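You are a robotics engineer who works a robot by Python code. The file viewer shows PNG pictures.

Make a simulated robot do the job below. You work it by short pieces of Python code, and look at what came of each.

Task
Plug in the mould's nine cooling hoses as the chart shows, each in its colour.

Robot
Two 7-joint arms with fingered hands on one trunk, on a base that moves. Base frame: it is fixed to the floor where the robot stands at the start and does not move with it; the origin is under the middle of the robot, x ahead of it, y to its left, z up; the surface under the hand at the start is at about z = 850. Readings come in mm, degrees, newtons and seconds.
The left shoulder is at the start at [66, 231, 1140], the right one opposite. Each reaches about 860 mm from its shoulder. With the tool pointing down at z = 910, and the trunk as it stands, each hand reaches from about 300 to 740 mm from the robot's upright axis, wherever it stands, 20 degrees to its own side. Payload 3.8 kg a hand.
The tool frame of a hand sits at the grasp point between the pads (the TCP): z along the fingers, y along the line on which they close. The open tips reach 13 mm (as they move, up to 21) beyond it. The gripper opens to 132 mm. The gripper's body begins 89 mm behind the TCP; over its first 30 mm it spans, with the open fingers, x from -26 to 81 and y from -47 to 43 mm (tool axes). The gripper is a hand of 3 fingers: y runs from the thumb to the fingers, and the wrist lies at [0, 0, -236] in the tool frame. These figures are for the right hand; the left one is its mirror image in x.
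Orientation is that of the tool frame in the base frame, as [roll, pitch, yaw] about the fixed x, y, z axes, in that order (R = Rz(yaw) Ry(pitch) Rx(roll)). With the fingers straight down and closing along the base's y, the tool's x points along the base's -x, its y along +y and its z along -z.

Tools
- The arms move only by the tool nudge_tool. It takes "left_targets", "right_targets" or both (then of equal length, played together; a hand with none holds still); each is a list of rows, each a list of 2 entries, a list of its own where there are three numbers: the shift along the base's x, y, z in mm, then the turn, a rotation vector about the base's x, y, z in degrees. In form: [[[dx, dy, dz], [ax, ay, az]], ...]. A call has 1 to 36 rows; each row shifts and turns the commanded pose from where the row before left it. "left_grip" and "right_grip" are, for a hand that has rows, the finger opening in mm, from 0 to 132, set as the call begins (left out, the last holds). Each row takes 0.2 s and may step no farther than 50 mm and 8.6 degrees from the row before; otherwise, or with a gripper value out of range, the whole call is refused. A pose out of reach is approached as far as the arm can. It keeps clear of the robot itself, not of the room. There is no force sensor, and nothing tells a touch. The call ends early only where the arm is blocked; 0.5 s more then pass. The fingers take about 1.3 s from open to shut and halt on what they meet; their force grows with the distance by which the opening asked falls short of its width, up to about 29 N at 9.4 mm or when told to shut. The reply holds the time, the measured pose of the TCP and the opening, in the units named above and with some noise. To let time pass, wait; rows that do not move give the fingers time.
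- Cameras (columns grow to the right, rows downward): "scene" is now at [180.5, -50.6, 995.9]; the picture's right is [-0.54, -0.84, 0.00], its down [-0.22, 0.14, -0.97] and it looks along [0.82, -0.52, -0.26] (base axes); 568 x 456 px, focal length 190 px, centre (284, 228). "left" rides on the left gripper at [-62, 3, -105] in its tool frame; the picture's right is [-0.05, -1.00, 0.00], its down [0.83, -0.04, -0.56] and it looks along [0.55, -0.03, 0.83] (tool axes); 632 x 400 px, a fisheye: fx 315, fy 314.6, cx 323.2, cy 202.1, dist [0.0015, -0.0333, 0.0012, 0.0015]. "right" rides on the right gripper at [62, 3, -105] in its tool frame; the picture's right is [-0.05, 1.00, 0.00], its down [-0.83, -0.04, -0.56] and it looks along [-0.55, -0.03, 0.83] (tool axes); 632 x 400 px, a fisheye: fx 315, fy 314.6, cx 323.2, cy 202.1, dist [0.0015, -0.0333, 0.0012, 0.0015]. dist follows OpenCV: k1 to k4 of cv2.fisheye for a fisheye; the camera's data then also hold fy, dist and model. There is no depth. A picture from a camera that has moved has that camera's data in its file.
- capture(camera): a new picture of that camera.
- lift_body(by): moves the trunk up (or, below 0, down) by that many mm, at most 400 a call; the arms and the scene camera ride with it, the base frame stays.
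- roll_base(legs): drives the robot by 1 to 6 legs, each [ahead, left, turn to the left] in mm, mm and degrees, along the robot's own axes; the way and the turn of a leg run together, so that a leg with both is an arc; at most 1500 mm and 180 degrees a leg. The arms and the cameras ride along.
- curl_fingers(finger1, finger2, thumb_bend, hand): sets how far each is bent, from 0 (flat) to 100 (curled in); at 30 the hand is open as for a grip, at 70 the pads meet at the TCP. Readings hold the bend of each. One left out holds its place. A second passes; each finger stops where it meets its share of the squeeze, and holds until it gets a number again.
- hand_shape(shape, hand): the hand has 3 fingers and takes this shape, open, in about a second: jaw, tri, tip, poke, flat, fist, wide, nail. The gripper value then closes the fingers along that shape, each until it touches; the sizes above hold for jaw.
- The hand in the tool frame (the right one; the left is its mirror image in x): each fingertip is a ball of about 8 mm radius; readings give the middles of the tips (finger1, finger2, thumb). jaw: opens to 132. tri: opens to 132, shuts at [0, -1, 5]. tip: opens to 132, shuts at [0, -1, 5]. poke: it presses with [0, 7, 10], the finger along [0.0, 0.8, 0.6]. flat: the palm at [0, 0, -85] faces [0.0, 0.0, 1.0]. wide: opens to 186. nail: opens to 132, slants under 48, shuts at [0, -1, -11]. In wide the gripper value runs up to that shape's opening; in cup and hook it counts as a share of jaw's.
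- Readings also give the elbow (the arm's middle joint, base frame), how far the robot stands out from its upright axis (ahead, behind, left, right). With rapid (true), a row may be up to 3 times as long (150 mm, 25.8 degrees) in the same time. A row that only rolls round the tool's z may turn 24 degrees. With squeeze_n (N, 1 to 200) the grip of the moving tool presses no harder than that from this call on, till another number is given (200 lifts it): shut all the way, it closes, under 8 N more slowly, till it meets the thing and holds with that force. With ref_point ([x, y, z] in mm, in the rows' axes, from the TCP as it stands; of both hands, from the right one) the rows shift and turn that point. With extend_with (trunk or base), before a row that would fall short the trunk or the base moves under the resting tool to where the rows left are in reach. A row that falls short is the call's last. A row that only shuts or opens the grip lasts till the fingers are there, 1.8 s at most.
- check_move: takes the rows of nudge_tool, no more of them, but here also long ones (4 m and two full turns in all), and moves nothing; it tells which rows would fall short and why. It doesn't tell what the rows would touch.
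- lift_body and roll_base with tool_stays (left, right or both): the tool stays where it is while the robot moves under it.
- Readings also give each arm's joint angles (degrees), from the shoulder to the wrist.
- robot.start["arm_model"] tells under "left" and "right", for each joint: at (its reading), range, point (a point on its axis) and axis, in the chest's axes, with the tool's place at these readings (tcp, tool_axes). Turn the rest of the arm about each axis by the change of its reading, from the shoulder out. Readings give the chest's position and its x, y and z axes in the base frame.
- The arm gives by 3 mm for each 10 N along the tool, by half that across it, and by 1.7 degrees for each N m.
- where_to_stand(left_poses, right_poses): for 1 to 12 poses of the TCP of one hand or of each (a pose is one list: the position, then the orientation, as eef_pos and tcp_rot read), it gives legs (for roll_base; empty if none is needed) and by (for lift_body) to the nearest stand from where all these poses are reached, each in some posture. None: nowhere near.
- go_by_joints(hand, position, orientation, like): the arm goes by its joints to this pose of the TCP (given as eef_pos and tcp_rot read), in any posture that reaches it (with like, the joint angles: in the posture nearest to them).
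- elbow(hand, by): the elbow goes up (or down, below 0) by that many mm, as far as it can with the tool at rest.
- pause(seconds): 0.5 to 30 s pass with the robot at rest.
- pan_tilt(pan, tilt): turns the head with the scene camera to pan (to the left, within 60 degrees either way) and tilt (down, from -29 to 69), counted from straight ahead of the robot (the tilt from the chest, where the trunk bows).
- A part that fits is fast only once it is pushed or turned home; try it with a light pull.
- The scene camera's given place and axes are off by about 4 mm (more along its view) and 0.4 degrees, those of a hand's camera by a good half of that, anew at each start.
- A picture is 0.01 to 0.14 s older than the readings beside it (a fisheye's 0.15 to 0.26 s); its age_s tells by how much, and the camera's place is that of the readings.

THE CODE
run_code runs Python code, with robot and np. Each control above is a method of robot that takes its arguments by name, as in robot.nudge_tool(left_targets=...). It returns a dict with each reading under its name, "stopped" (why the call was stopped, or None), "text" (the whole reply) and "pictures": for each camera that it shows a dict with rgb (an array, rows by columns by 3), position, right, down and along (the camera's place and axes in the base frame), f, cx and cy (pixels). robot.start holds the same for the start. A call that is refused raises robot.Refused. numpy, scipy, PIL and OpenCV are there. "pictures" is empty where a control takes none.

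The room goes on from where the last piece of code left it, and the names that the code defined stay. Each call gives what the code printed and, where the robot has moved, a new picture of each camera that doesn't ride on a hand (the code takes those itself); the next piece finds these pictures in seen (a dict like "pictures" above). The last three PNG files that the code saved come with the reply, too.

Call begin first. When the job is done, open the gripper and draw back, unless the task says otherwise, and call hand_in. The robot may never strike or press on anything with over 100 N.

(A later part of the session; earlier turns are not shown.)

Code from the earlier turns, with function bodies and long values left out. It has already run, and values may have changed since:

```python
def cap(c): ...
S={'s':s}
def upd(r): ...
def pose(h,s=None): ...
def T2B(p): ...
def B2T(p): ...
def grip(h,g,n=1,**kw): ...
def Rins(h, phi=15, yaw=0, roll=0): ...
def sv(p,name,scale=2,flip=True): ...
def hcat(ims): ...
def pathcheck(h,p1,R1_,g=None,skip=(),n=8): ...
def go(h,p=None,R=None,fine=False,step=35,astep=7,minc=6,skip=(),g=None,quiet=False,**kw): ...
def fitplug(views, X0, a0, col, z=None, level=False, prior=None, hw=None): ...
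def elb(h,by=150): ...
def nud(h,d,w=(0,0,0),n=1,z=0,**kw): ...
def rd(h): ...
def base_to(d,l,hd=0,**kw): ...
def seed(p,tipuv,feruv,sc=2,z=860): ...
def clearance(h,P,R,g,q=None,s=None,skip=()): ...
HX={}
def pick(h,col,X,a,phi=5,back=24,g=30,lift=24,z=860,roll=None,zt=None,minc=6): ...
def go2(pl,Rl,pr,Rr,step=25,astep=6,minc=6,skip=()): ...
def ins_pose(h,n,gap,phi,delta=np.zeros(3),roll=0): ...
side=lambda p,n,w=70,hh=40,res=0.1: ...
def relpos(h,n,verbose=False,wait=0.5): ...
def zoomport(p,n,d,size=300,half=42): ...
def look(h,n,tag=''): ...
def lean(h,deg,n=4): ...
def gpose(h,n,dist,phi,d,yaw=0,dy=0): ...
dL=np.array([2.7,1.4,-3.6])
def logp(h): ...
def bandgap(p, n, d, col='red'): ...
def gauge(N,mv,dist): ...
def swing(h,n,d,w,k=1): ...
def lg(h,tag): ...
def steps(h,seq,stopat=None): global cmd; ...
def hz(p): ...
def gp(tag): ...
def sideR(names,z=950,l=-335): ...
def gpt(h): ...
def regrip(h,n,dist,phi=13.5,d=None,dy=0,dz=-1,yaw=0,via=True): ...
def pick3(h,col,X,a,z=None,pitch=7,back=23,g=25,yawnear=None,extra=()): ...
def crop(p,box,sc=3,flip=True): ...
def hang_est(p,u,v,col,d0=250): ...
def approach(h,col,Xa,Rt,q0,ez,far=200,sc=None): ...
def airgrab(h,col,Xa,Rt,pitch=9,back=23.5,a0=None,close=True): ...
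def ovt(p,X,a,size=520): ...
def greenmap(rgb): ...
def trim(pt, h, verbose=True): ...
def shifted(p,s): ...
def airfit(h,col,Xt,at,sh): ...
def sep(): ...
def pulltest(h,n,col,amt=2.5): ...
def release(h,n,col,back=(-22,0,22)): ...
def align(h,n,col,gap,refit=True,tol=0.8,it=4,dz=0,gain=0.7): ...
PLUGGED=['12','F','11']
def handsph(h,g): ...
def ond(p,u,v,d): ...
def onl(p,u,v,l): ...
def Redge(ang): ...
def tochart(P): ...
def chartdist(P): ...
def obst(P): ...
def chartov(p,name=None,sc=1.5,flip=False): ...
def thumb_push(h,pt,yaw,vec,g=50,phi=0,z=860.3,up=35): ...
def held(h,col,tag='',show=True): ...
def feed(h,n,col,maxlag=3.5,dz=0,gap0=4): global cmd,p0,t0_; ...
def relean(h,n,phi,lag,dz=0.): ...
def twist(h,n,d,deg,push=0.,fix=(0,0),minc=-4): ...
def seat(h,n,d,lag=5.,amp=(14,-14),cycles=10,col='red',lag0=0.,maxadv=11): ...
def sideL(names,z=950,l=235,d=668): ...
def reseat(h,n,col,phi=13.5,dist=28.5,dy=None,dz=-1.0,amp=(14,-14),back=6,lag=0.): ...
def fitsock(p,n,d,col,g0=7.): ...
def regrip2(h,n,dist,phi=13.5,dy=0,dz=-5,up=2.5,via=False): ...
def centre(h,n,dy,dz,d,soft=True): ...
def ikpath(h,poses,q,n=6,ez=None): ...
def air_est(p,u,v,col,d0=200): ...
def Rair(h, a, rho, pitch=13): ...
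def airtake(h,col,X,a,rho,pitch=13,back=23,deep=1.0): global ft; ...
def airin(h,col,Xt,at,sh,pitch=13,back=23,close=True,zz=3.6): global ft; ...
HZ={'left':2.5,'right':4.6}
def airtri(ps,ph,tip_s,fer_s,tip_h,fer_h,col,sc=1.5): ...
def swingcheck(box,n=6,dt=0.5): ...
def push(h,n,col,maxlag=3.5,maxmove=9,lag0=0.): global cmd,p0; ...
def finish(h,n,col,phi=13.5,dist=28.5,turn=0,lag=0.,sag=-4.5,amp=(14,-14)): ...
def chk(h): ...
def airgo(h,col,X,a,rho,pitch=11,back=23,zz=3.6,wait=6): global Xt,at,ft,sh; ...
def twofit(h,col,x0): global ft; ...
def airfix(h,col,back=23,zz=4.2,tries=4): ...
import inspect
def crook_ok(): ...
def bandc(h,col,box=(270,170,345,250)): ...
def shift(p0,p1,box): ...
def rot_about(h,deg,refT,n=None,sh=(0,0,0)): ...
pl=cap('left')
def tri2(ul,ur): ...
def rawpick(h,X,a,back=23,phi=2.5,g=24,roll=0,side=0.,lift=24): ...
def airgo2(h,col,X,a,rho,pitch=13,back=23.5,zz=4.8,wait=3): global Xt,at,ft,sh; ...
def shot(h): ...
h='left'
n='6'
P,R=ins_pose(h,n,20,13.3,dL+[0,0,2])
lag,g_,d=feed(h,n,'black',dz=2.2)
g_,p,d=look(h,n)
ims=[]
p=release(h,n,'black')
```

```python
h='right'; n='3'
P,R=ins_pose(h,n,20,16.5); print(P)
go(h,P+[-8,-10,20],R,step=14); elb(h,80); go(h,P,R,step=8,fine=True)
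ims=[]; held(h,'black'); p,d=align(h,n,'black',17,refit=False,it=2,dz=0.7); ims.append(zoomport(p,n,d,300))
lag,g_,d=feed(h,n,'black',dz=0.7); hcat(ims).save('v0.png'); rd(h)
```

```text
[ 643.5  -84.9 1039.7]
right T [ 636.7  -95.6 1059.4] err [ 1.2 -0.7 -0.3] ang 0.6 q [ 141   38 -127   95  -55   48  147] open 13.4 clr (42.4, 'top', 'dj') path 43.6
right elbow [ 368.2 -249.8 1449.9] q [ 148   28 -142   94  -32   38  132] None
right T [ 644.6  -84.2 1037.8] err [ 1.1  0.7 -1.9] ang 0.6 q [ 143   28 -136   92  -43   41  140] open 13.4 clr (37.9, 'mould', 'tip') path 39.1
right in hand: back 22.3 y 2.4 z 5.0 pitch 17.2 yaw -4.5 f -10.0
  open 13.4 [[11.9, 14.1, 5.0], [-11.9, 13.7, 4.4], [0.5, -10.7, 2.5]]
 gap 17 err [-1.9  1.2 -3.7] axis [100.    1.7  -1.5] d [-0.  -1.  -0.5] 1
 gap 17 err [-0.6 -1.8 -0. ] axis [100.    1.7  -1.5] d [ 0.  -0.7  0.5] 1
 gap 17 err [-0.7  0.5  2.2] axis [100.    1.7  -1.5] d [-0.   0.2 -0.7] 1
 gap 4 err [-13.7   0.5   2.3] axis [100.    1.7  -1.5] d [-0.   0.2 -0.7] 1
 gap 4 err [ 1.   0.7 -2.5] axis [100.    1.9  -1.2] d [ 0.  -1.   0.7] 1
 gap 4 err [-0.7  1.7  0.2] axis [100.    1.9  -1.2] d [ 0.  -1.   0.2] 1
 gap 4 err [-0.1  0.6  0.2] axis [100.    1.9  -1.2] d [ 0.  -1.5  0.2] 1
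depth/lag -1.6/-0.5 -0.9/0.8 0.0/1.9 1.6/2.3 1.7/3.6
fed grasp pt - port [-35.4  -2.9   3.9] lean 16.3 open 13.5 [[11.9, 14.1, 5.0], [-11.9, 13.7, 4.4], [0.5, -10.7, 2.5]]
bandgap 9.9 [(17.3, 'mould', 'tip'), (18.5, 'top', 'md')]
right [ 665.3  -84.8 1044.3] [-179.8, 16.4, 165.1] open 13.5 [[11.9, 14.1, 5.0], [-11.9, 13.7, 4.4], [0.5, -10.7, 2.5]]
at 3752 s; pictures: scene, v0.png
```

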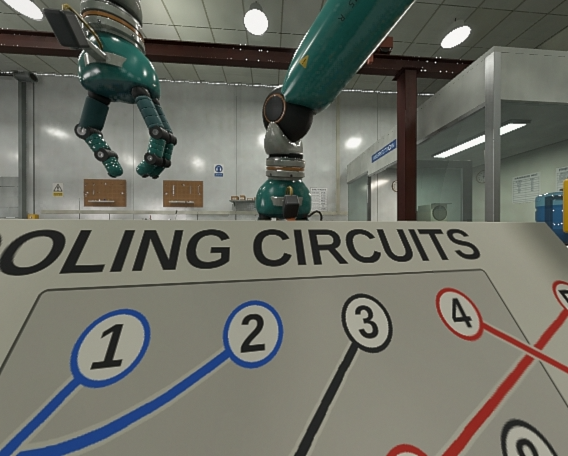

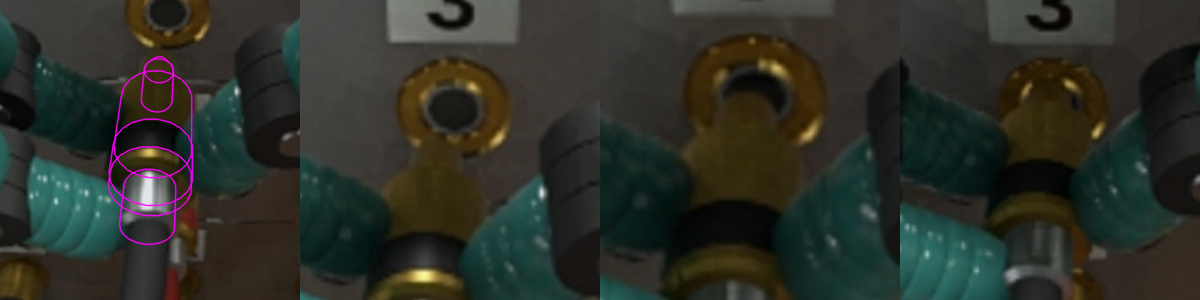

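```python
nud(h,[-lag-1.0,0,0],n=2); nud(h,[0,-1.5,-3.2],n=1,z=1)
ims=[]; look(h,n); lag,g_,d=push(h,n,'black',maxmove=9); hcat(ims).save('v0.png'); rd(h)
```

```text
grasp pt - port [-37.2  -5.2   0.8] lean 16.4 open 13.5 [[11.9, 14.1, 5.0], [-11.9, 13.7, 4.4], [0.5, -10.7, 2.5]]
moved/lag 3.1/-1.3 3.9/-0.3 4.7/0.7 6.3/0.9 7.4/1.6 8.6/2.2 8.8/3.2 9.7/3.5
fed grasp pt - port [-27.5  -2.3   0.7] lean 16.3 open 13.6 [[11.9, 14.1, 5.0], [-12.0, 15.6, 5.8], [0.5, -10.7, 2.5]]
bandgap 6.7 [(9.4, 'mould', 'tip'), (12.6, 'top', 'md')]
right [ 673.2  -86.2 1040.6] [-179.8, 16.4, 165.2] open 13.6 [[11.9, 14.1, 5.0], [-12.0, 15.6, 5.8], [0.5, -10.7, 2.5]]
at 3759 s; pictures: scene, v0.png
```

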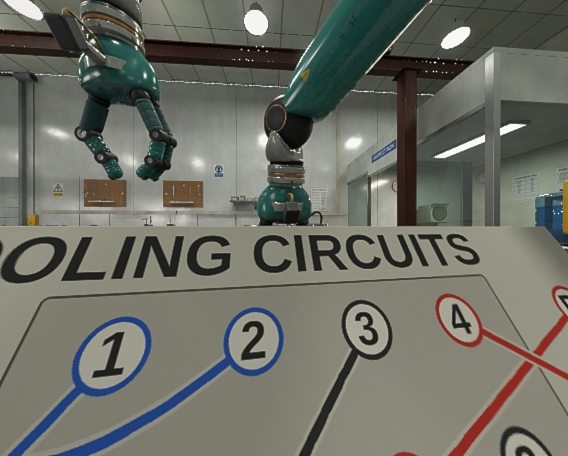

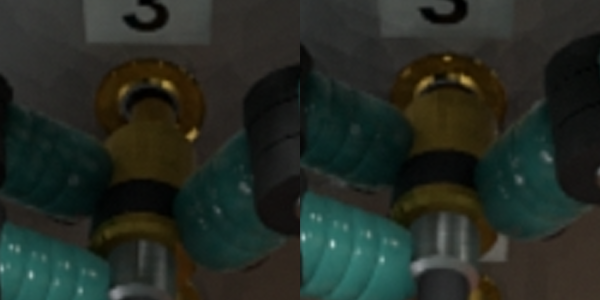

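```python
ims=[]; nud(h,[0,0,-1.5],n=1)
adv=seat(h,n,None,col='black',maxadv=8.5,lag0=lag)
g_,p,d=look(h,n); print('bandgap %.1f'%bandgap(p,n,d,'black'),clearance(h,*pose(h),12,S['s'][h+'_joint angles'],S['s'],('table',))[:2]); hcat(ims).save('v0.png')
```

```text
pushed 0.4 0.2(-0.3,-1.4) 2.9(0.2,0.9) 4.0(-0.2,0.2) 6.1(1.6,1.3) 6.0(-0.9,1.0) 6.1(2.7,3.2) end 8.9 lag 2.1
 grasp pt - port [-18.7  -4.8   3.9] lean 16.6 open 13.3 [[12.2, 15.2, 4.3], [-12.1, 13.0, 3.2], [0.5, -11.0, 2.5]]
bandgap 2.7 [(0.6, 'mould', 'tip'), (3.9, 'top', 'md')]
at 3775 s; pictures: scene, v0.png
```

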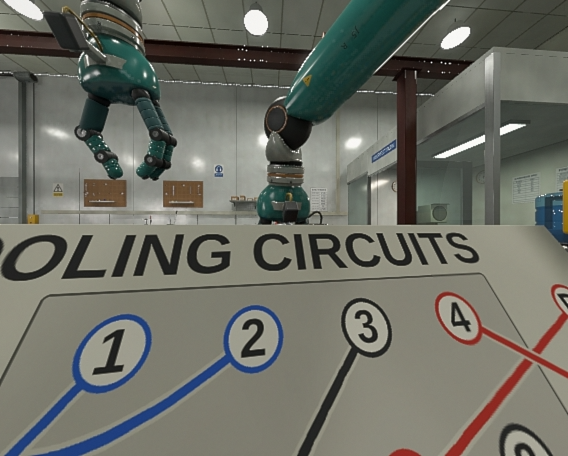

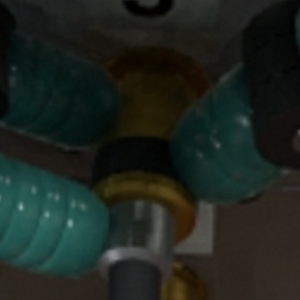

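```python
ims=[]; p=release(h,n,'black',back=(-14,0,10)); g_,p,d=look(h,n); print('bandgap %.1f'%bandgap(p,n,d,'black')); hcat(ims).save('v0.png')
```

```text
no sockets
released: bandgap 3.9
no sockets
 grasp pt - port [-30.6  -4.8   8.2] lean 16.6 open 29.0 [[12.4, 21.7, 5.0], [-11.6, 22.2, 6.2], [-0.3, -22.8, 4.4]]
bandgap 3.9
at 3780 s; pictures: scene, v0.png
```

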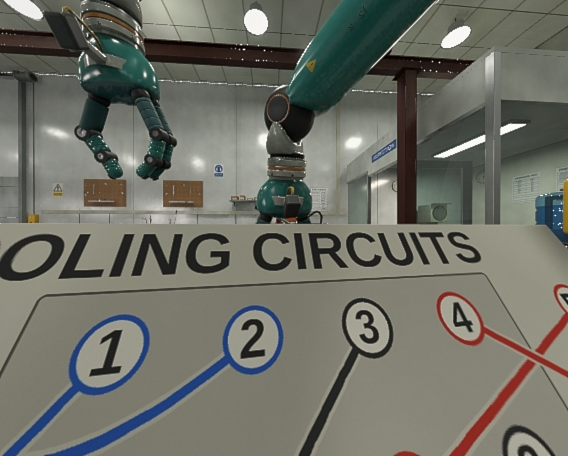

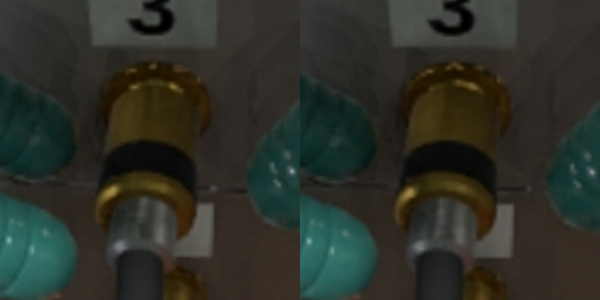

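```python
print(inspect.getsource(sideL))
nud('right',[-10,0,30],n=3); go('right',np.array([620,-200,1200.]),Rins('right',10,5),step=30)
go('left',np.array([650,90,1130.]),Rins('left',5,-50),step=25,g=60)
go('left',np.array([640,45,1040.]),Rins('left',8,-78),step=15,minc=3); upd(robot.pause(seconds=0.7)); pl=cap('left')
hcat([side(pl,n_,70,40,0.11) for n_ in ['3','7','D']]).save('v0.png'); sv(pl,'l.png',2)
```

```text
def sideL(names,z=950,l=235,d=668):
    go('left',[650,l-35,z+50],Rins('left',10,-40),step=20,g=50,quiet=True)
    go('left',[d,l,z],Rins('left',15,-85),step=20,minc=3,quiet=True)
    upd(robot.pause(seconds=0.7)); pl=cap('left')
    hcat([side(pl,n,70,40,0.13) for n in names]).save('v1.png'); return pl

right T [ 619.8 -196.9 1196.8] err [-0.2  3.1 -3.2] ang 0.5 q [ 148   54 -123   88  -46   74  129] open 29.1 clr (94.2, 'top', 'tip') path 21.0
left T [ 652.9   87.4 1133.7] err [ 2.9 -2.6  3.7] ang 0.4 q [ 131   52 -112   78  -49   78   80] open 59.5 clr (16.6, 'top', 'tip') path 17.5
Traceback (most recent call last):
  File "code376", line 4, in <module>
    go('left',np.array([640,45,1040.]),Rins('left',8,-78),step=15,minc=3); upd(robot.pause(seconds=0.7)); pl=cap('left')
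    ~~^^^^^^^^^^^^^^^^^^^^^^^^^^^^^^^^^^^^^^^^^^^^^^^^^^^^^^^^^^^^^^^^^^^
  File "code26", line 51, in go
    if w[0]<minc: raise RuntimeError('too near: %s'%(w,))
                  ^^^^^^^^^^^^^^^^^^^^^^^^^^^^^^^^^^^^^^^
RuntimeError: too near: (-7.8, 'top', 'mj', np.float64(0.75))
at 3784 s; pictures: scene
```

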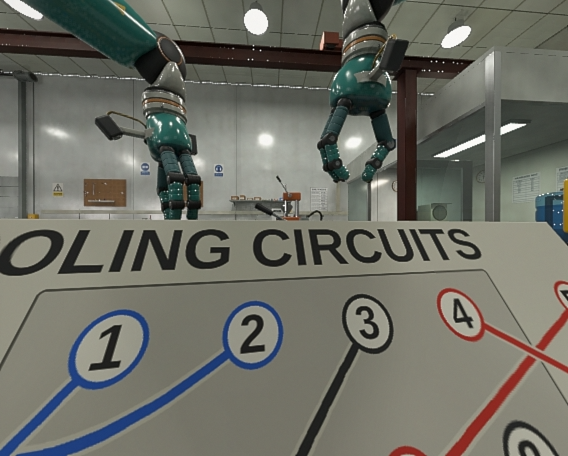

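```python
go('left',np.array([620,140,1220.]),Rins('left',10,0),step=30,g=32)
h='right'; n='3'; ims=[]
P,R=gpose(h,n,27,15.5,np.zeros(3)); go(h,P+[-22,-5,50],R,step=25,g=26); elb(h,80); go(h,P+[-8,0,12],R,step=12)
p,d=regrip2(h,n,27,phi=15.5,dy=-0.8,dz=-2.3,up=0,via=False); print('bandgap %.1f'%bandgap(p,n,d,'black')); hcat(ims).save('v0.png')
```

```text
left T [ 621.1  140.8 1218.4] err [ 1.1  0.8 -1.6] ang 0.4 q [ 145   59 -122   84  -49   79  128] open 32.1 clr (112.0, 'top', 'tip') path 32.7
right T [ 650.7  -87.5 1096.2] err [-1.1 -2.   5.8] ang 0.4 q [ 139   35 -124   86  -51   56  147] open 26.5 clr (21.5, 'top', 'tip') path 20.3
right elbow [ 367.2 -243.3 1453. ] q [ 149   26 -142   86  -28   47  134] None
right T [ 666.3  -84.3 1050.6] err [ 0.5 -3.8 -1.8] ang 0.3 q [ 142   26 -138   84  -36   45  139] open 26.5 clr (12.5, 'top', 'md') path 12.9
soft grasp pt - port [-25.3   1.8  -3.8] lean 15.5 open 11.8 [[12.5, 12.2, 4.9], [-11.6, 15.3, 4.6], [-0.2, -14.8, 3.5]]
gripped grasp pt - port [-25.2   1.7  -4.1] lean 15.5 open 12.8 [[11.8, 10.4, 5.7], [-11.4, 14.1, 4.3], [-0.2, -14.2, 2.9]]
bandgap 2.1
at 3801 s; pictures: scene, v0.png
```

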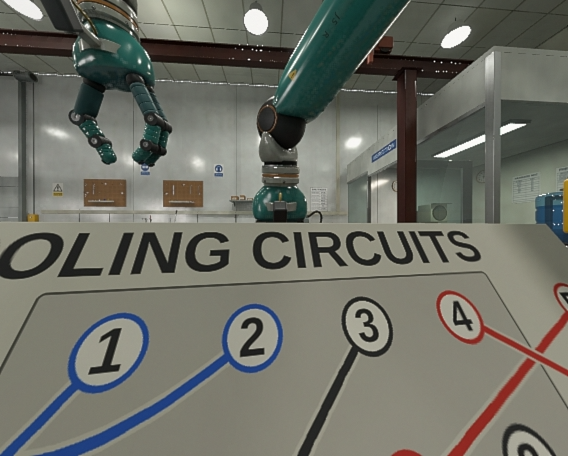

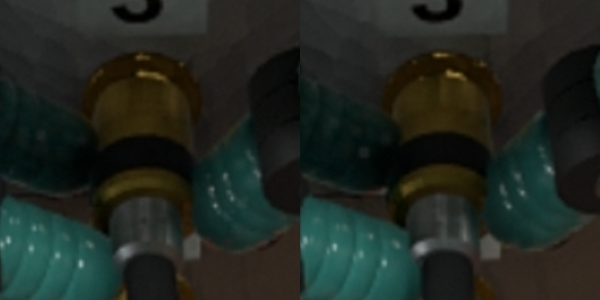

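```python
ims=[]; nud(h,[0.3,-2.0,1.2],n=2,z=1); look(h,n,'centred')
adv=seat(h,n,None,col='black',maxadv=5.8,lag0=0.3,cycles=10)
g_,p,d=look(h,n); print('bandgap %.1f'%bandgap(p,n,d,'black'),clearance(h,*pose(h),12,S['s'][h+'_joint angles'],S['s'],('table',))[:2]); hcat(ims).save('v0.png')
```

```text
centred grasp pt - port [-25.1  -0.9  -1.5] lean 15.4 open 12.4 [[11.8, 10.4, 5.7], [-11.6, 14.2, 5.3], [-0.2, -14.2, 2.9]]
pushed 0.5 1.8(-0.6,-0.4) 3.4(-1.4,1.6) 3.6(-0.3,0.8) 4.0(0.5,0.3) 4.2(-2.1,-0.7) 4.4(-0.5,1.0) 4.0(-1.5,-1.2) 4.6(-0.9,0.3) end 5.0 lag 4.4
 grasp pt - port [-20.2  -2.5  -1.4] lean 15.4 open 12.4 [[12.2, 12.8, 6.2], [-11.9, 15.0, 5.0], [-0.2, -12.2, 1.1]]
bandgap -1.7 [(0.7, 'mould', 'tip'), (1.4, 'top', 'mj')]
at 3822 s; pictures: scene, v0.png
```

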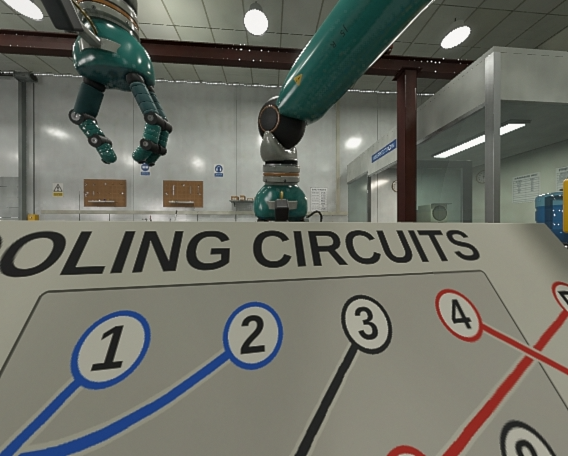

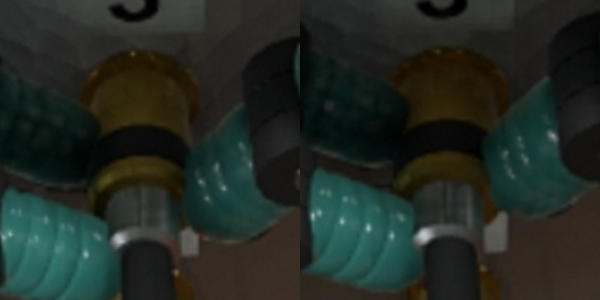

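```python
ims=[]; pulltest(h,n,'black'); p=release(h,n,'black'); PLUGGED.append('3'); hcat(ims).save('v1.png')
nud(h,[-12,-5,45],n=3); go(h,np.array([620,-250,1180.]),Rins(h,10,30),step=30)
go(h,np.array([650,-330,1090.]),Rins(h,20,80),step=20,g=50); go(h,np.array([668,-335,1005.]),Rins(h,25,85),step=15,minc=3); upd(robot.pause(seconds=0.7)); pr=cap(h)
hcat([side(pr,n_,70,40,0.13) for n_ in ['3','D','7']]).save('v0.png'); sv(pr,'r.png',2)
```

```text
pull: moved 0.2 of 2.5 bandgap -1.6
no sockets
released: bandgap -0.1
right T [ 619.6 -248.7 1183.3] err [-0.4  1.3  3.3] ang 0.3 q [ 145   63 -124   91  -47   73   99] open 28.6 clr (94.3, 'top', 'tip') path 29.7
right T [ 650.6 -331.9 1086.9] err [ 0.6 -1.9 -3.1] ang 0.6 q [ 120   75 -112   83  -45   70   30] open 49.5 clr (70.7, 'red', 'tip') path 59.9
right T [ 668.  -335.2 1005.2] err [-0.  -0.2  0.2] ang 0.4 q [ 107   71 -110   77  -40   64   16] open 49.6 clr (68.3, 'red', 'tip') path 68.2
at 3834 s; pictures: scene, v1.png, v0.png, r.png
```

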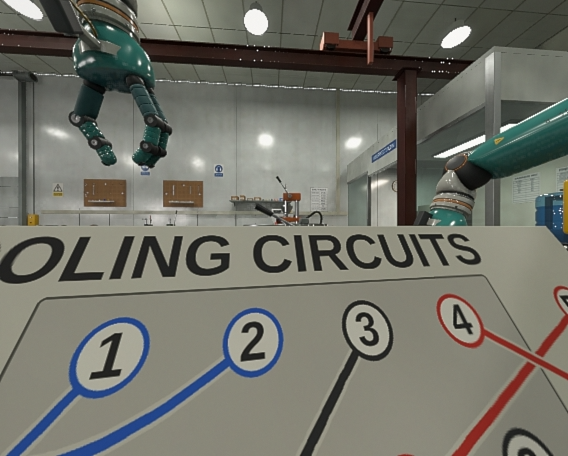

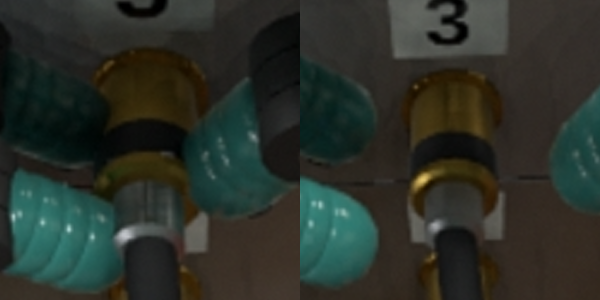

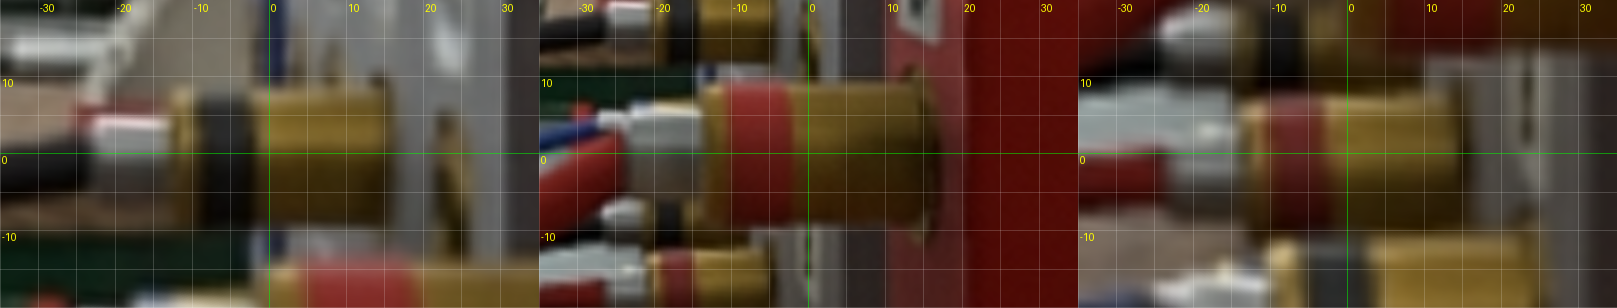

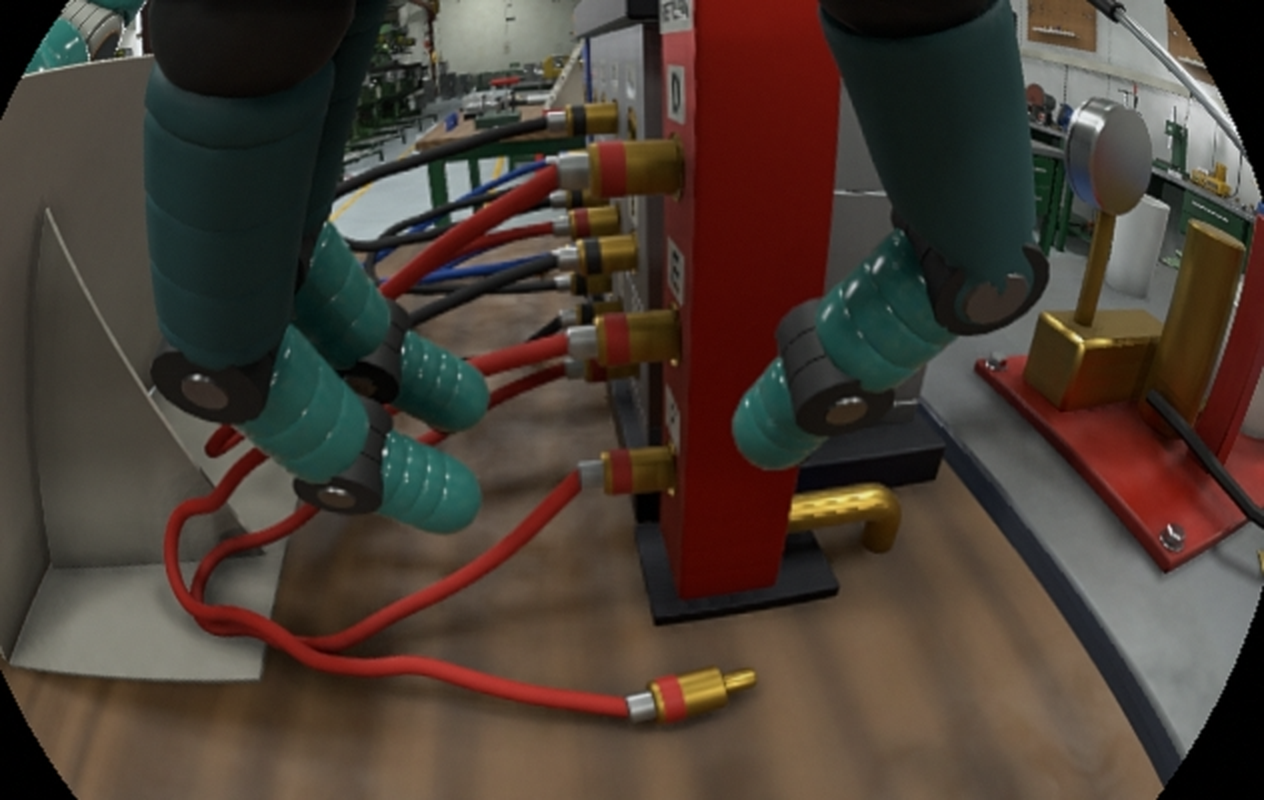

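```python
go(h,np.array([640,-350,1080.]),Rins(h,5,20),step=25,g=30)
base_to(136,-115,0,tool_stays='right'); elb(h,100)
go(h,np.array([660,-322,950.]),Rins(h,2,0),step=20); upd(robot.pause(seconds=0.6)); pr=cap(h); sv(pr,'r.png',2)
```

```text
right T [ 638.  -349.8 1081.4] err [-2.   0.2  1.4] ang 0.1 q [ 132   70 -125   90  -56   70  101] open 29.8 clr (74.0, 'red', 'dj') path 69.2
base [ 135.  -107.6    0.9] None
right elbow [ 366.  -464.3 1429.6] q [ 144   57 -144   93  -40   58   98] None
right T [ 659.2 -322.9  950.9] err [-0.8 -0.9  0.9] ang 0.2 q [ 119   53 -126   88  -58   56  131] open 29.8 clr (25.1, 'red', 'mj') path 23.9
at 3843 s; pictures: scene, r.png
```

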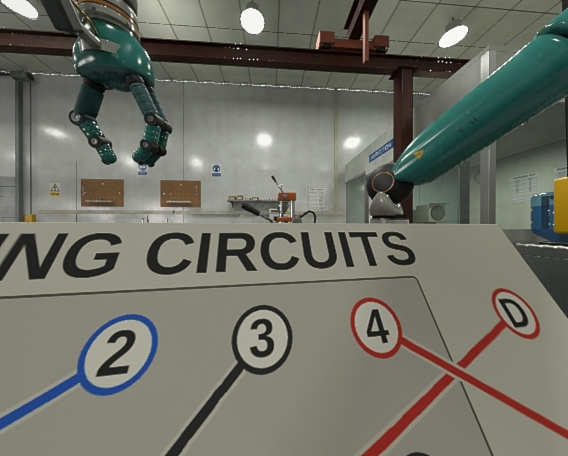

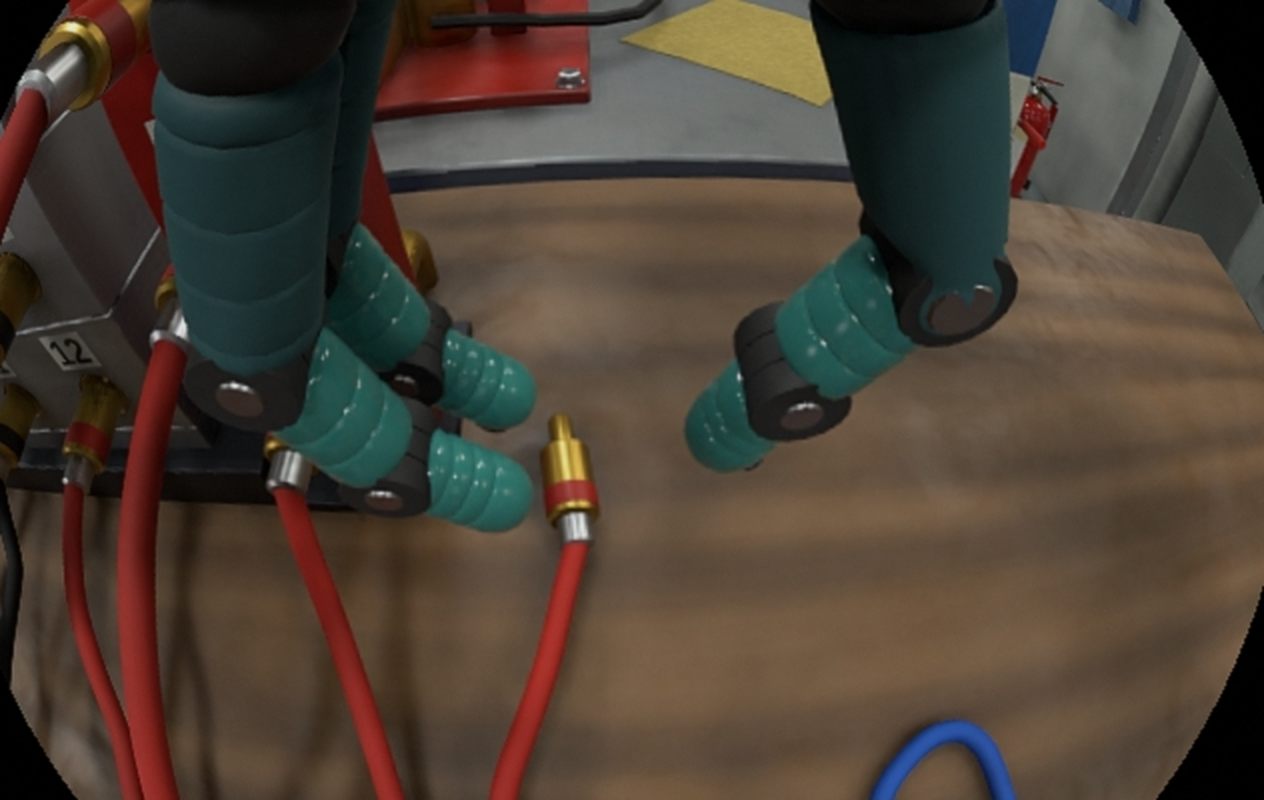

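```python
X,a,f=fitplug([pr],*seed(pr,(558,417),(577,541),2),'red',level=True,z=860); print(B2T(X),B2T(a)*100,f)
aT=B2T(a); yaw=np.degrees(np.arctan2(aT[1],aT[0])); R=Rins(h,2.5,yaw); P=B2T(X)-23.5*aT; P[2]=865
print(yaw,P,pathcheck(h,T2B(P),R,22,('table',),n=4))
```

```text
[ 709.2 -306.5  860. ] [99.3 11.9  0. ] -10.55218229293615
6.850459650666272 [ 685.9 -309.3  865. ] (0.3, 'red', 'mj', np.float64(1.0))
at 3843 s; pictures: none, as the robot has not moved
```

```python
R=Rins(h,2,-6); P=np.array([660,-311.5,866.])
print(pathcheck(h,T2B(P),R,22,('table',),n=4))
go(h,P+[0,0,25],R,g=22,step=15,skip=('table',),fine=True,quiet=True); go(h,P,R,step=6,fine=True,skip=('table',),minc=2)
grip(h,0,n=6,squeeze_n=6); rd(h); nud(h,[-22,-48,1.5],n=10,z=1); grip(h,24,n=4,squeeze_n=200); nud(h,[0,0,75],n=5,z=3)
pr=cap(h); sv(pr,'r.png',2)
```

```text
(13.3, 'plugF', 'mj', np.float64(1.0))
right T [ 660.5 -311.2  865.6] err [ 0.5  0.3 -0.4] ang 0.4 q [ 111   46 -128   85  -61   47  140] open 22.5 clr (12.9, 'plugF', 'mj') path 12.9
right [ 660.5 -311.1  866.3] [-179.9, 2.4, 153.0] open 0.0 [[11.8, 9.1, 6.8], [-12.6, 9.3, 6.2], [-0.6, -11.8, 5.6]]
at 3859 s; pictures: scene, r.png
```

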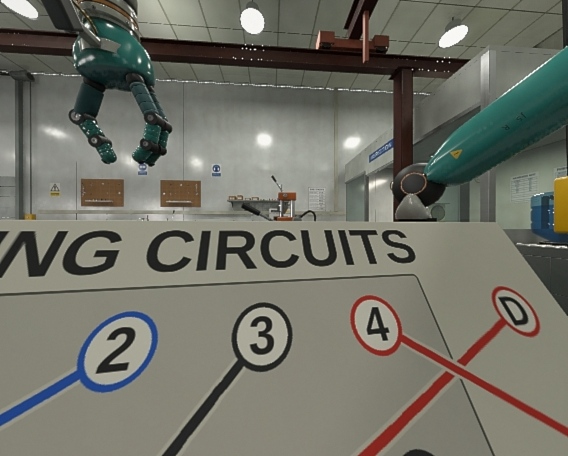

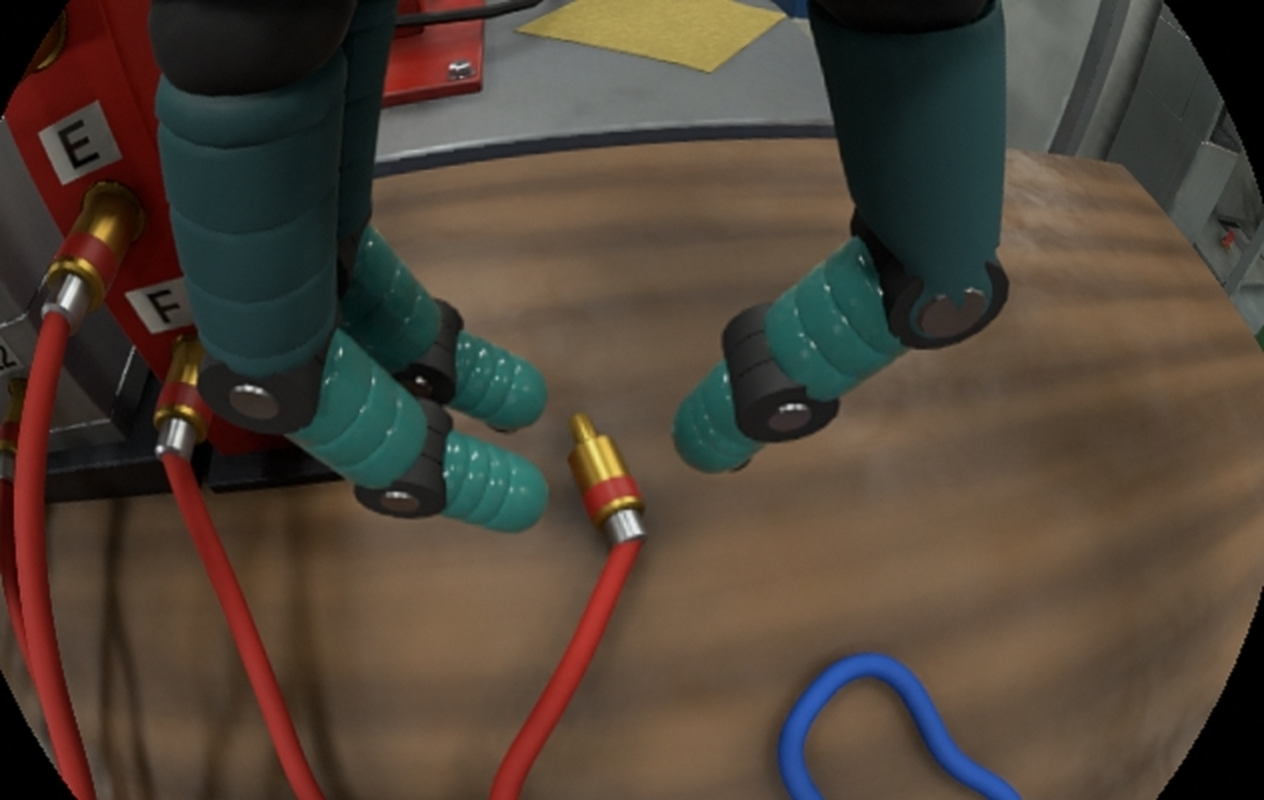

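```python
X,a,f=fitplug([pr],*seed(pr,(579,417),(629,538),2),'red',level=True,z=860); print(B2T(X),B2T(a)*100,f)
HZ[h]=4.8; ims=[]
pick(h,'red',X,a,phi=3.5,back=23,g=25)
```

```text
[ 685.9 -357.7  860. ] [97.6 21.8  0. ] -12.02960519625274
plug [ 684.2 -358.6  860. ] [97.7 21.3  0. ] -15.6
aim [ 661.7 -363.3  864.7] 12.3 3.75
right T [ 661.3 -364.3  869.1] err [-0.4 -1.   0.4] ang 0.2 q [ 105   58 -120   86  -65   49  114] open 24.4 clr (34.4, 'table', 'md') path 34.0
tips z [860.4 862.1 860.1]
pressed tips z [859.9 862.  861.2]
right [ 663.  -364.6  865.3] [176.5, 3.9, 171.4] open 11.1 [[12.3, 8.8, 5.1], [-11.4, 12.6, 6.0], [0.1, -16.0, 2.4]]
right [ 660.4 -363.4  888.2] [176.3, 3.7, 171.5] open 11.0 [[12.3, 8.8, 5.1], [-11.4, 12.6, 6.0], [0.1, -16.0, 2.4]]
right in hand: back 23.4 y -0.1 z 5.2 pitch 6.3 yaw 1.6 f -14.5
at 3879 s; pictures: scene, v0.png
```

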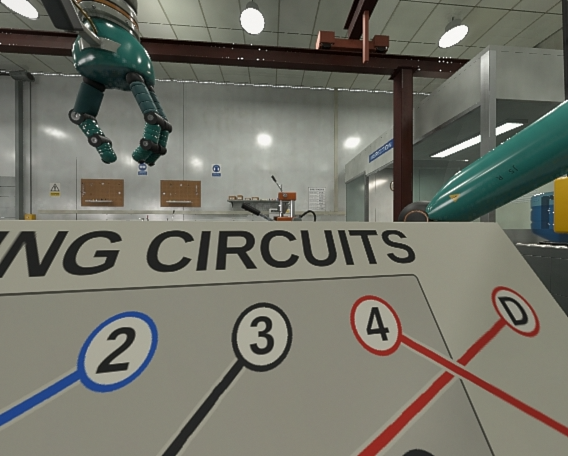

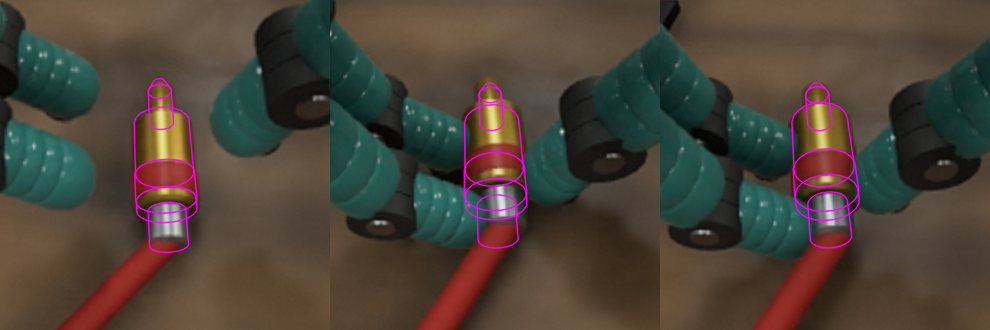

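```python
go('left',np.array([580,60,1190.]),Rins('left',-8,-10,-22),g=110,quiet=True)
go(h,np.array([640,-345,1130.]),Rins(h,10,8),step=18); chk(h)
go(h,np.array([635,-230,1190.]),Rins(h,12,2),step=16); chk(h); a1=crop(cap('left'),(280,100,600,380),2)
go(h,np.array([635,-150,1130.]),Rins(h,10,0),step=14); chk(h); elb(h,100); upd(robot.pause(seconds=0.5)); a2=crop(cap('left'),(280,100,600,380),2)
hcat([a1,a2]).save('v1.png'); ims=[]; held(h,'red'); hcat(ims).save('v0.png')
```

```text
right T [ 638.4 -345.7 1129.9] err [-1.6 -0.7 -0.1] ang 0.2 q [ 135   69 -117   95  -60   72  124] open 11.0 clr (84.3, 'red', 'dj') path 53.3
right T [ 638.4 -228.5 1190.6] err [3.4 1.5 0.6] ang 0.4 q [ 141   54 -113   87  -54   76  139] open 11.0 clr (79.3, 'top', 'tip') path 71.4
right T [ 634.7 -151.8 1128.5] err [-0.3 -1.8 -1.5] ang 0.5 q [ 136   42 -112   86  -54   70  148] open 11.0 clr (39.4, 'top', 'tip') path 39.5
right elbow [ 361.4 -306.9 1464.2] q [ 152   30 -141   84  -24   57  129] None
right in hand: back 22.9 y -1.8 z 5.2 pitch 7.0 yaw 1.3 f -11.1
  open 10.9 [[12.3, 8.8, 5.1], [-11.4, 12.6, 6.0], [0.6, -15.8, 2.3]]
at 3891 s; pictures: scene, v1.png, v0.png
```

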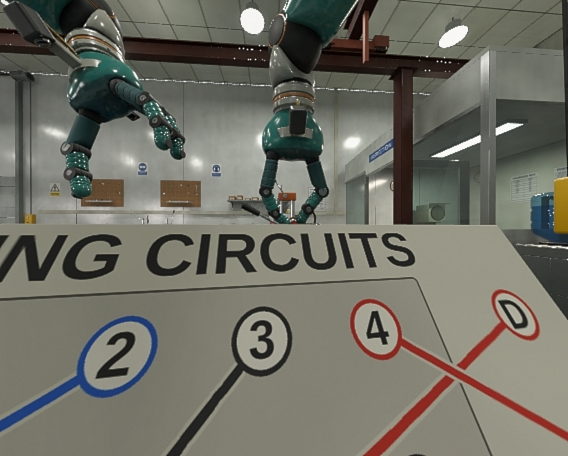

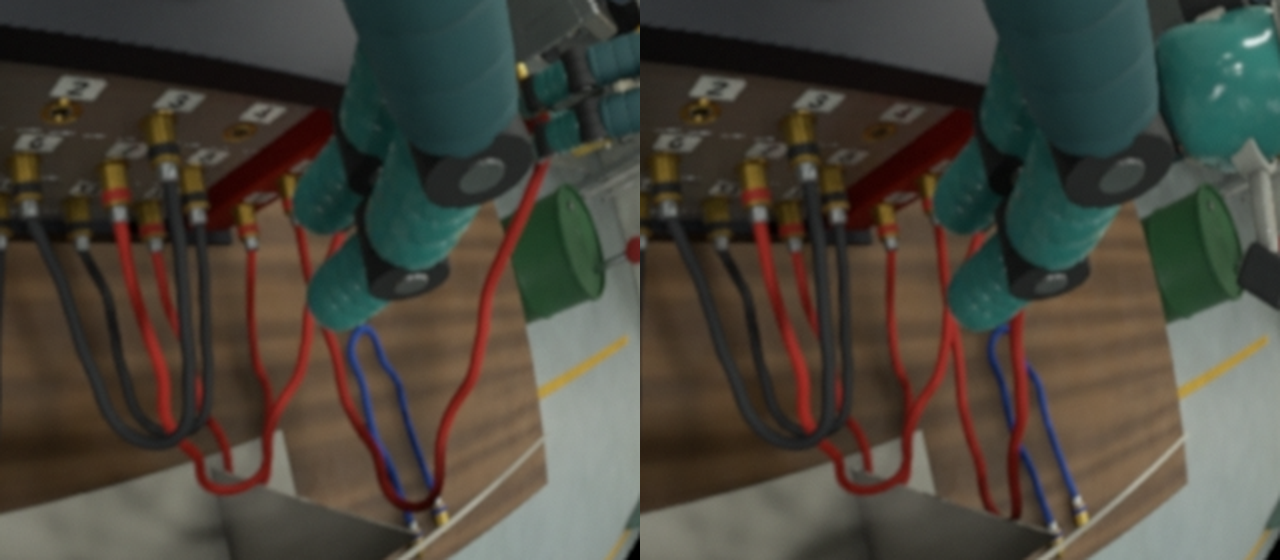

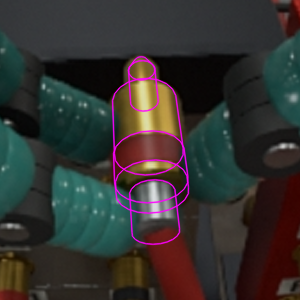

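```python
go('left',np.array([580,130,1190.]),Rins('left',-8,-10,-25),g=132,quiet=True)
go(h,np.array([650,-140,1250.]),Rins(h,14,0),step=18); chk(h); upd(robot.pause(seconds=0.5)); a1=crop(cap('left'),(280,100,600,380),2)
go(h,np.array([650,-60,1230.]),Rins(h,14,0),step=16); chk(h); upd(robot.pause(seconds=0.5)); a2=crop(cap('left'),(280,100,600,380),2)
go(h,np.array([640,-70,1130.]),Rins(h,10,0),step=14); chk(h); upd(robot.pause(seconds=0.5)); a3=crop(cap('left'),(280,100,600,380),2)
hcat([a1,a2,a3]).save('v1.png')
```

```text
right T [ 648.2 -141.2 1250.4] err [-1.8 -1.2  0.4] ang 0.2 q [ 151   35 -124   68  -37   78  134] open 10.8 clr (131.2, 'top', 'tip') path 42.7
right T [ 651.6  -59.  1229. ] err [ 1.6  1.  -1. ] ang 0.2 q [ 147   23 -121   56  -36   80  138] open 10.4 clr (79.3, 'other dj', 'mj') path 80.4
right T [ 637.   -70.8 1130.6] err [-3.  -0.8  0.6] ang 0.3 q [ 143   25 -122   72  -38   67  143] open 10.4 clr (37.8, 'top', 'tip') path 34.7
at 3900 s; pictures: scene, v1.png
```

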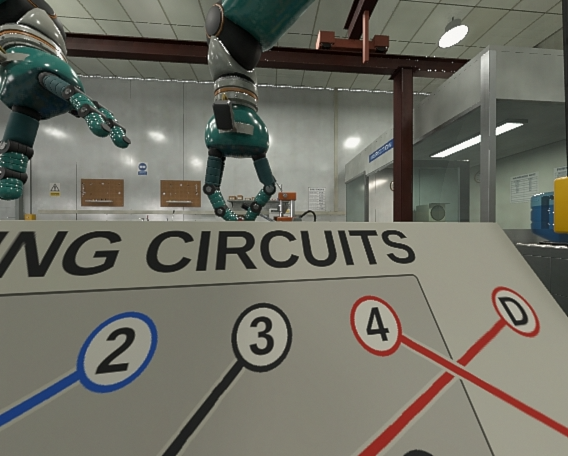

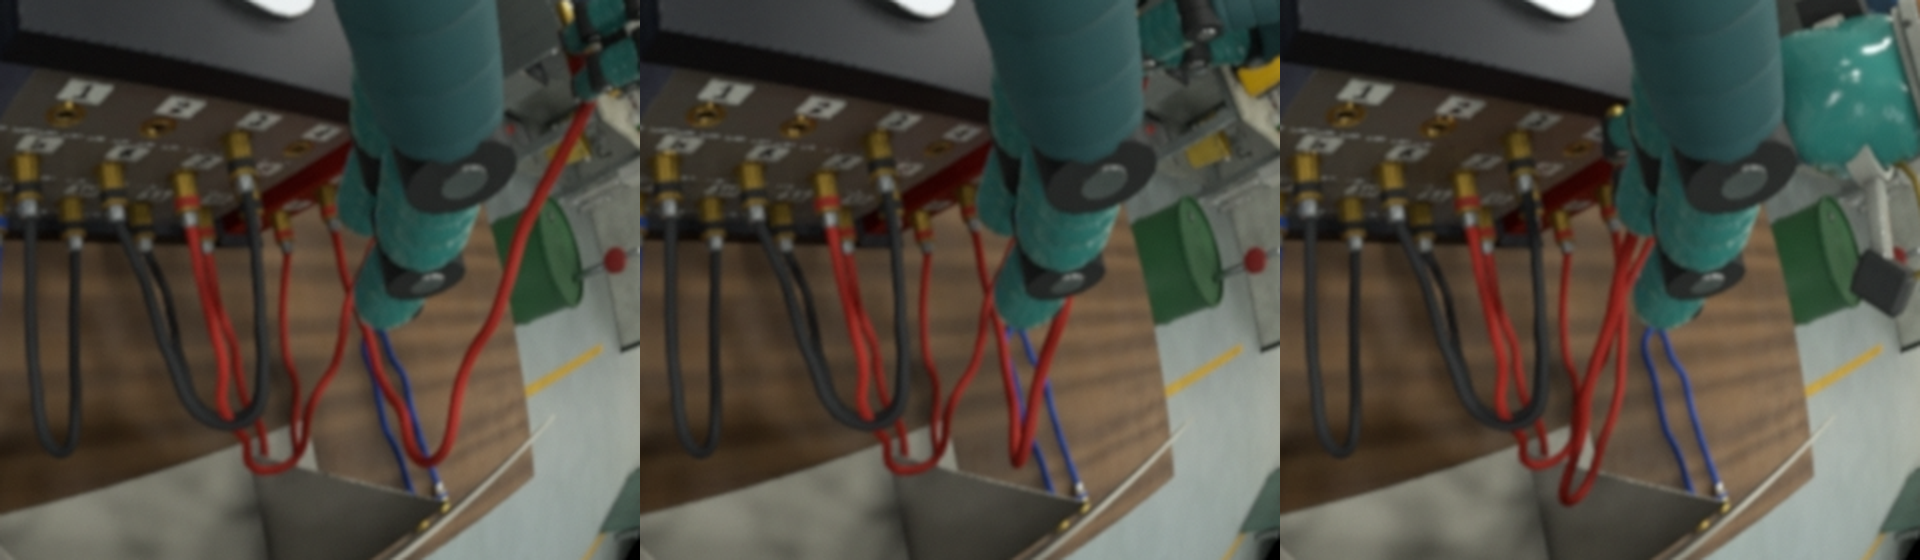

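```python
n='4'; ims=[]
go(h,np.array([632,-132,1075.]),Rins(h,9,0),step=18,quiet=True); elb(h,80); held(h,'red')
P,R=ins_pose(h,n,20,max(6,HX[h][3]+2)); print(P); go(h,P,R,step=10,fine=True); held(h,'red')
p,d=align(h,n,'red',17,refit=False,it=1); ims.append(zoomport(p,n,d,300)); hcat(ims).save('v0.png')
```

```text
right elbow [ 383.  -299.8 1440.2] q [ 146   27 -137   85  -29   52  135] None
right in hand: back 23.1 y -0.4 z 5.0 pitch 10.8 yaw 0.7 f -10.6
  open 10.4 [[12.6, 8.2, 5.9], [-12.3, 11.3, 5.0], [0.6, -15.8, 2.3]]
[ 642.9 -140.6 1039.5]
right T [ 642.8 -140.5 1040. ] err [-0.   0.1  0.5] ang 0.5 q [ 143   28 -136   91  -40   45  144] open 10.4 clr (24.9, 'plug3', 'dj') path 24.5
right in hand: back 22.2 y -0.9 z 5.4 pitch 11.6 yaw 1.3 f -10.8
  open 10.4 [[12.6, 8.2, 5.9], [-12.3, 11.3, 5.0], [0.6, -15.8, 2.3]]
 gap 17 err [-3.6  1.5 -0.8] axis [100.    1.4   2.8] d [-0.2 -1.2  0.4] 3
 gap 17 err [-2.   1.5  0.4] axis [100.    1.4   2.8] d [ 0.3 -1.3 -1. ] 3
at 3908 s; pictures: scene, v0.png
```

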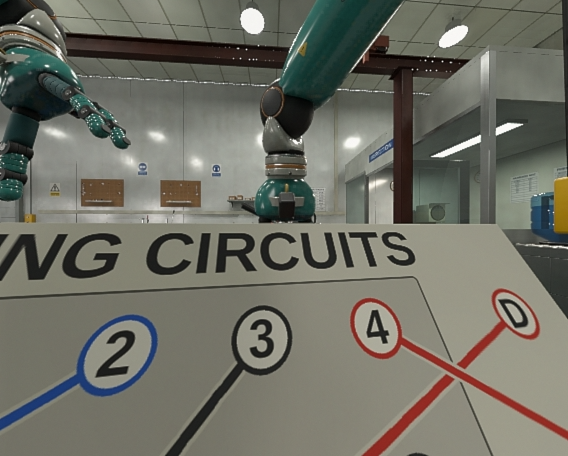

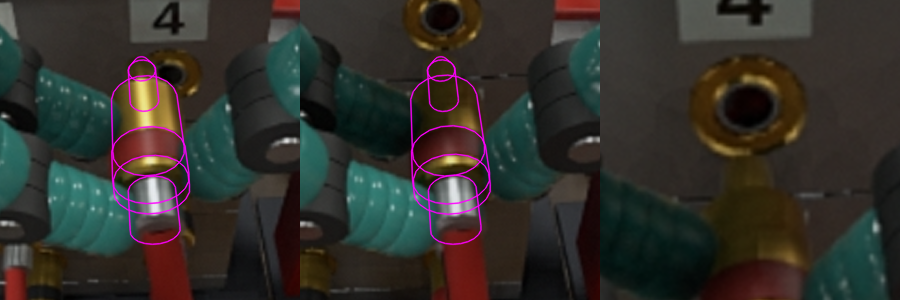

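```python
HX[h]=np.array([23,-0.6,5.1,11.3,1.0]); ims=[]
lag,g_,d=feed(h,n,'red',dz=-0.3); hcat(ims).save('v0.png'); rd(h)
```

```text
gap 4 err [-14.    1.6   1.1] axis [99.9  0.9  3.3] d [ 0.1 -1.3 -0.8] 3
 gap 4 err [-1.4 -0.7 -2.8] axis [99.9  0.9  3.3] d [ 1.2 -0.3  1.1] 3
 gap 4 err [ 0.2 -0.1  0.4] axis [99.9  0.9  3.3] d [ 0.8 -0.3 -0.4] 3
depth/lag 0.3/-2.1 1.8/-1.6 2.6/-0.4 4.6/-0.4 4.6/1.6 5.1/3.1 5.7/3.8
fed grasp pt - port [-31.7  -0.   -2. ] lean 12.8 open 10.3 [[12.6, 8.2, 5.9], [-11.8, 10.4, 4.6], [0.6, -15.8, 2.3]]
bandgap 11.1 [(9.5, 'top', 'mj'), (11.6, 'mould', 'tip')]
right [ 669.4 -141.9 1039.7] [-179.9, 12.8, 158.7] open 10.3 [[12.6, 8.2, 5.9], [-11.8, 10.4, 4.6], [0.6, -15.8, 2.3]]
at 3916 s; pictures: scene, v0.png
```

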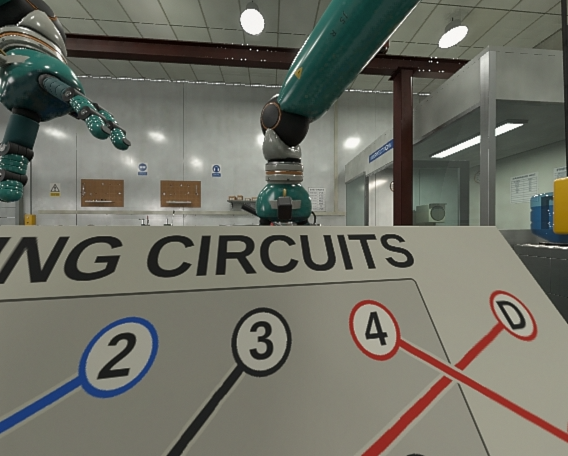

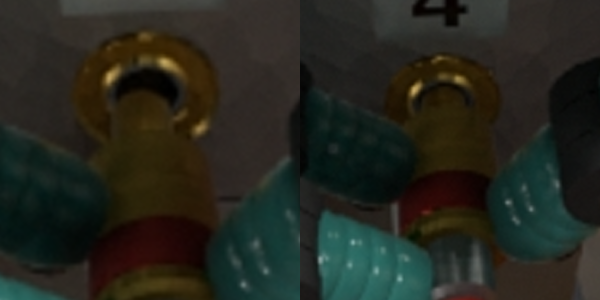

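```python
ims=[]; nud(h,[0,0.3,1.0],n=1,z=1)
adv=seat(h,n,None,lag=4.0,col='red',maxadv=5,lag0=lag,cycles=3,amp=(8,-8))
g_,p,d=look(h,n); print('bandgap %.1f'%bandgap(p,n,d,'red'),clearance(h,*pose(h),12,S['s'][h+'_joint angles'],S['s'],('table',))[:2]); hcat(ims).save('v0.png')
```

```text
pushed 0.0 2.4(0.8,4.2) 1.7(-0.9,2.7) 2.1(-0.6,2.9) end 2.3 lag 4.0
 grasp pt - port [-27.9  -0.6   2.2] lean 13.0 open 10.2 [[12.6, 8.2, 5.9], [-11.8, 10.4, 4.6], [0.6, -15.8, 2.3]]
bandgap 6.4 [(6.0, 'top', 'mj'), (7.8, 'mould', 'tip')]
at 3922 s; pictures: scene, v0.png
```

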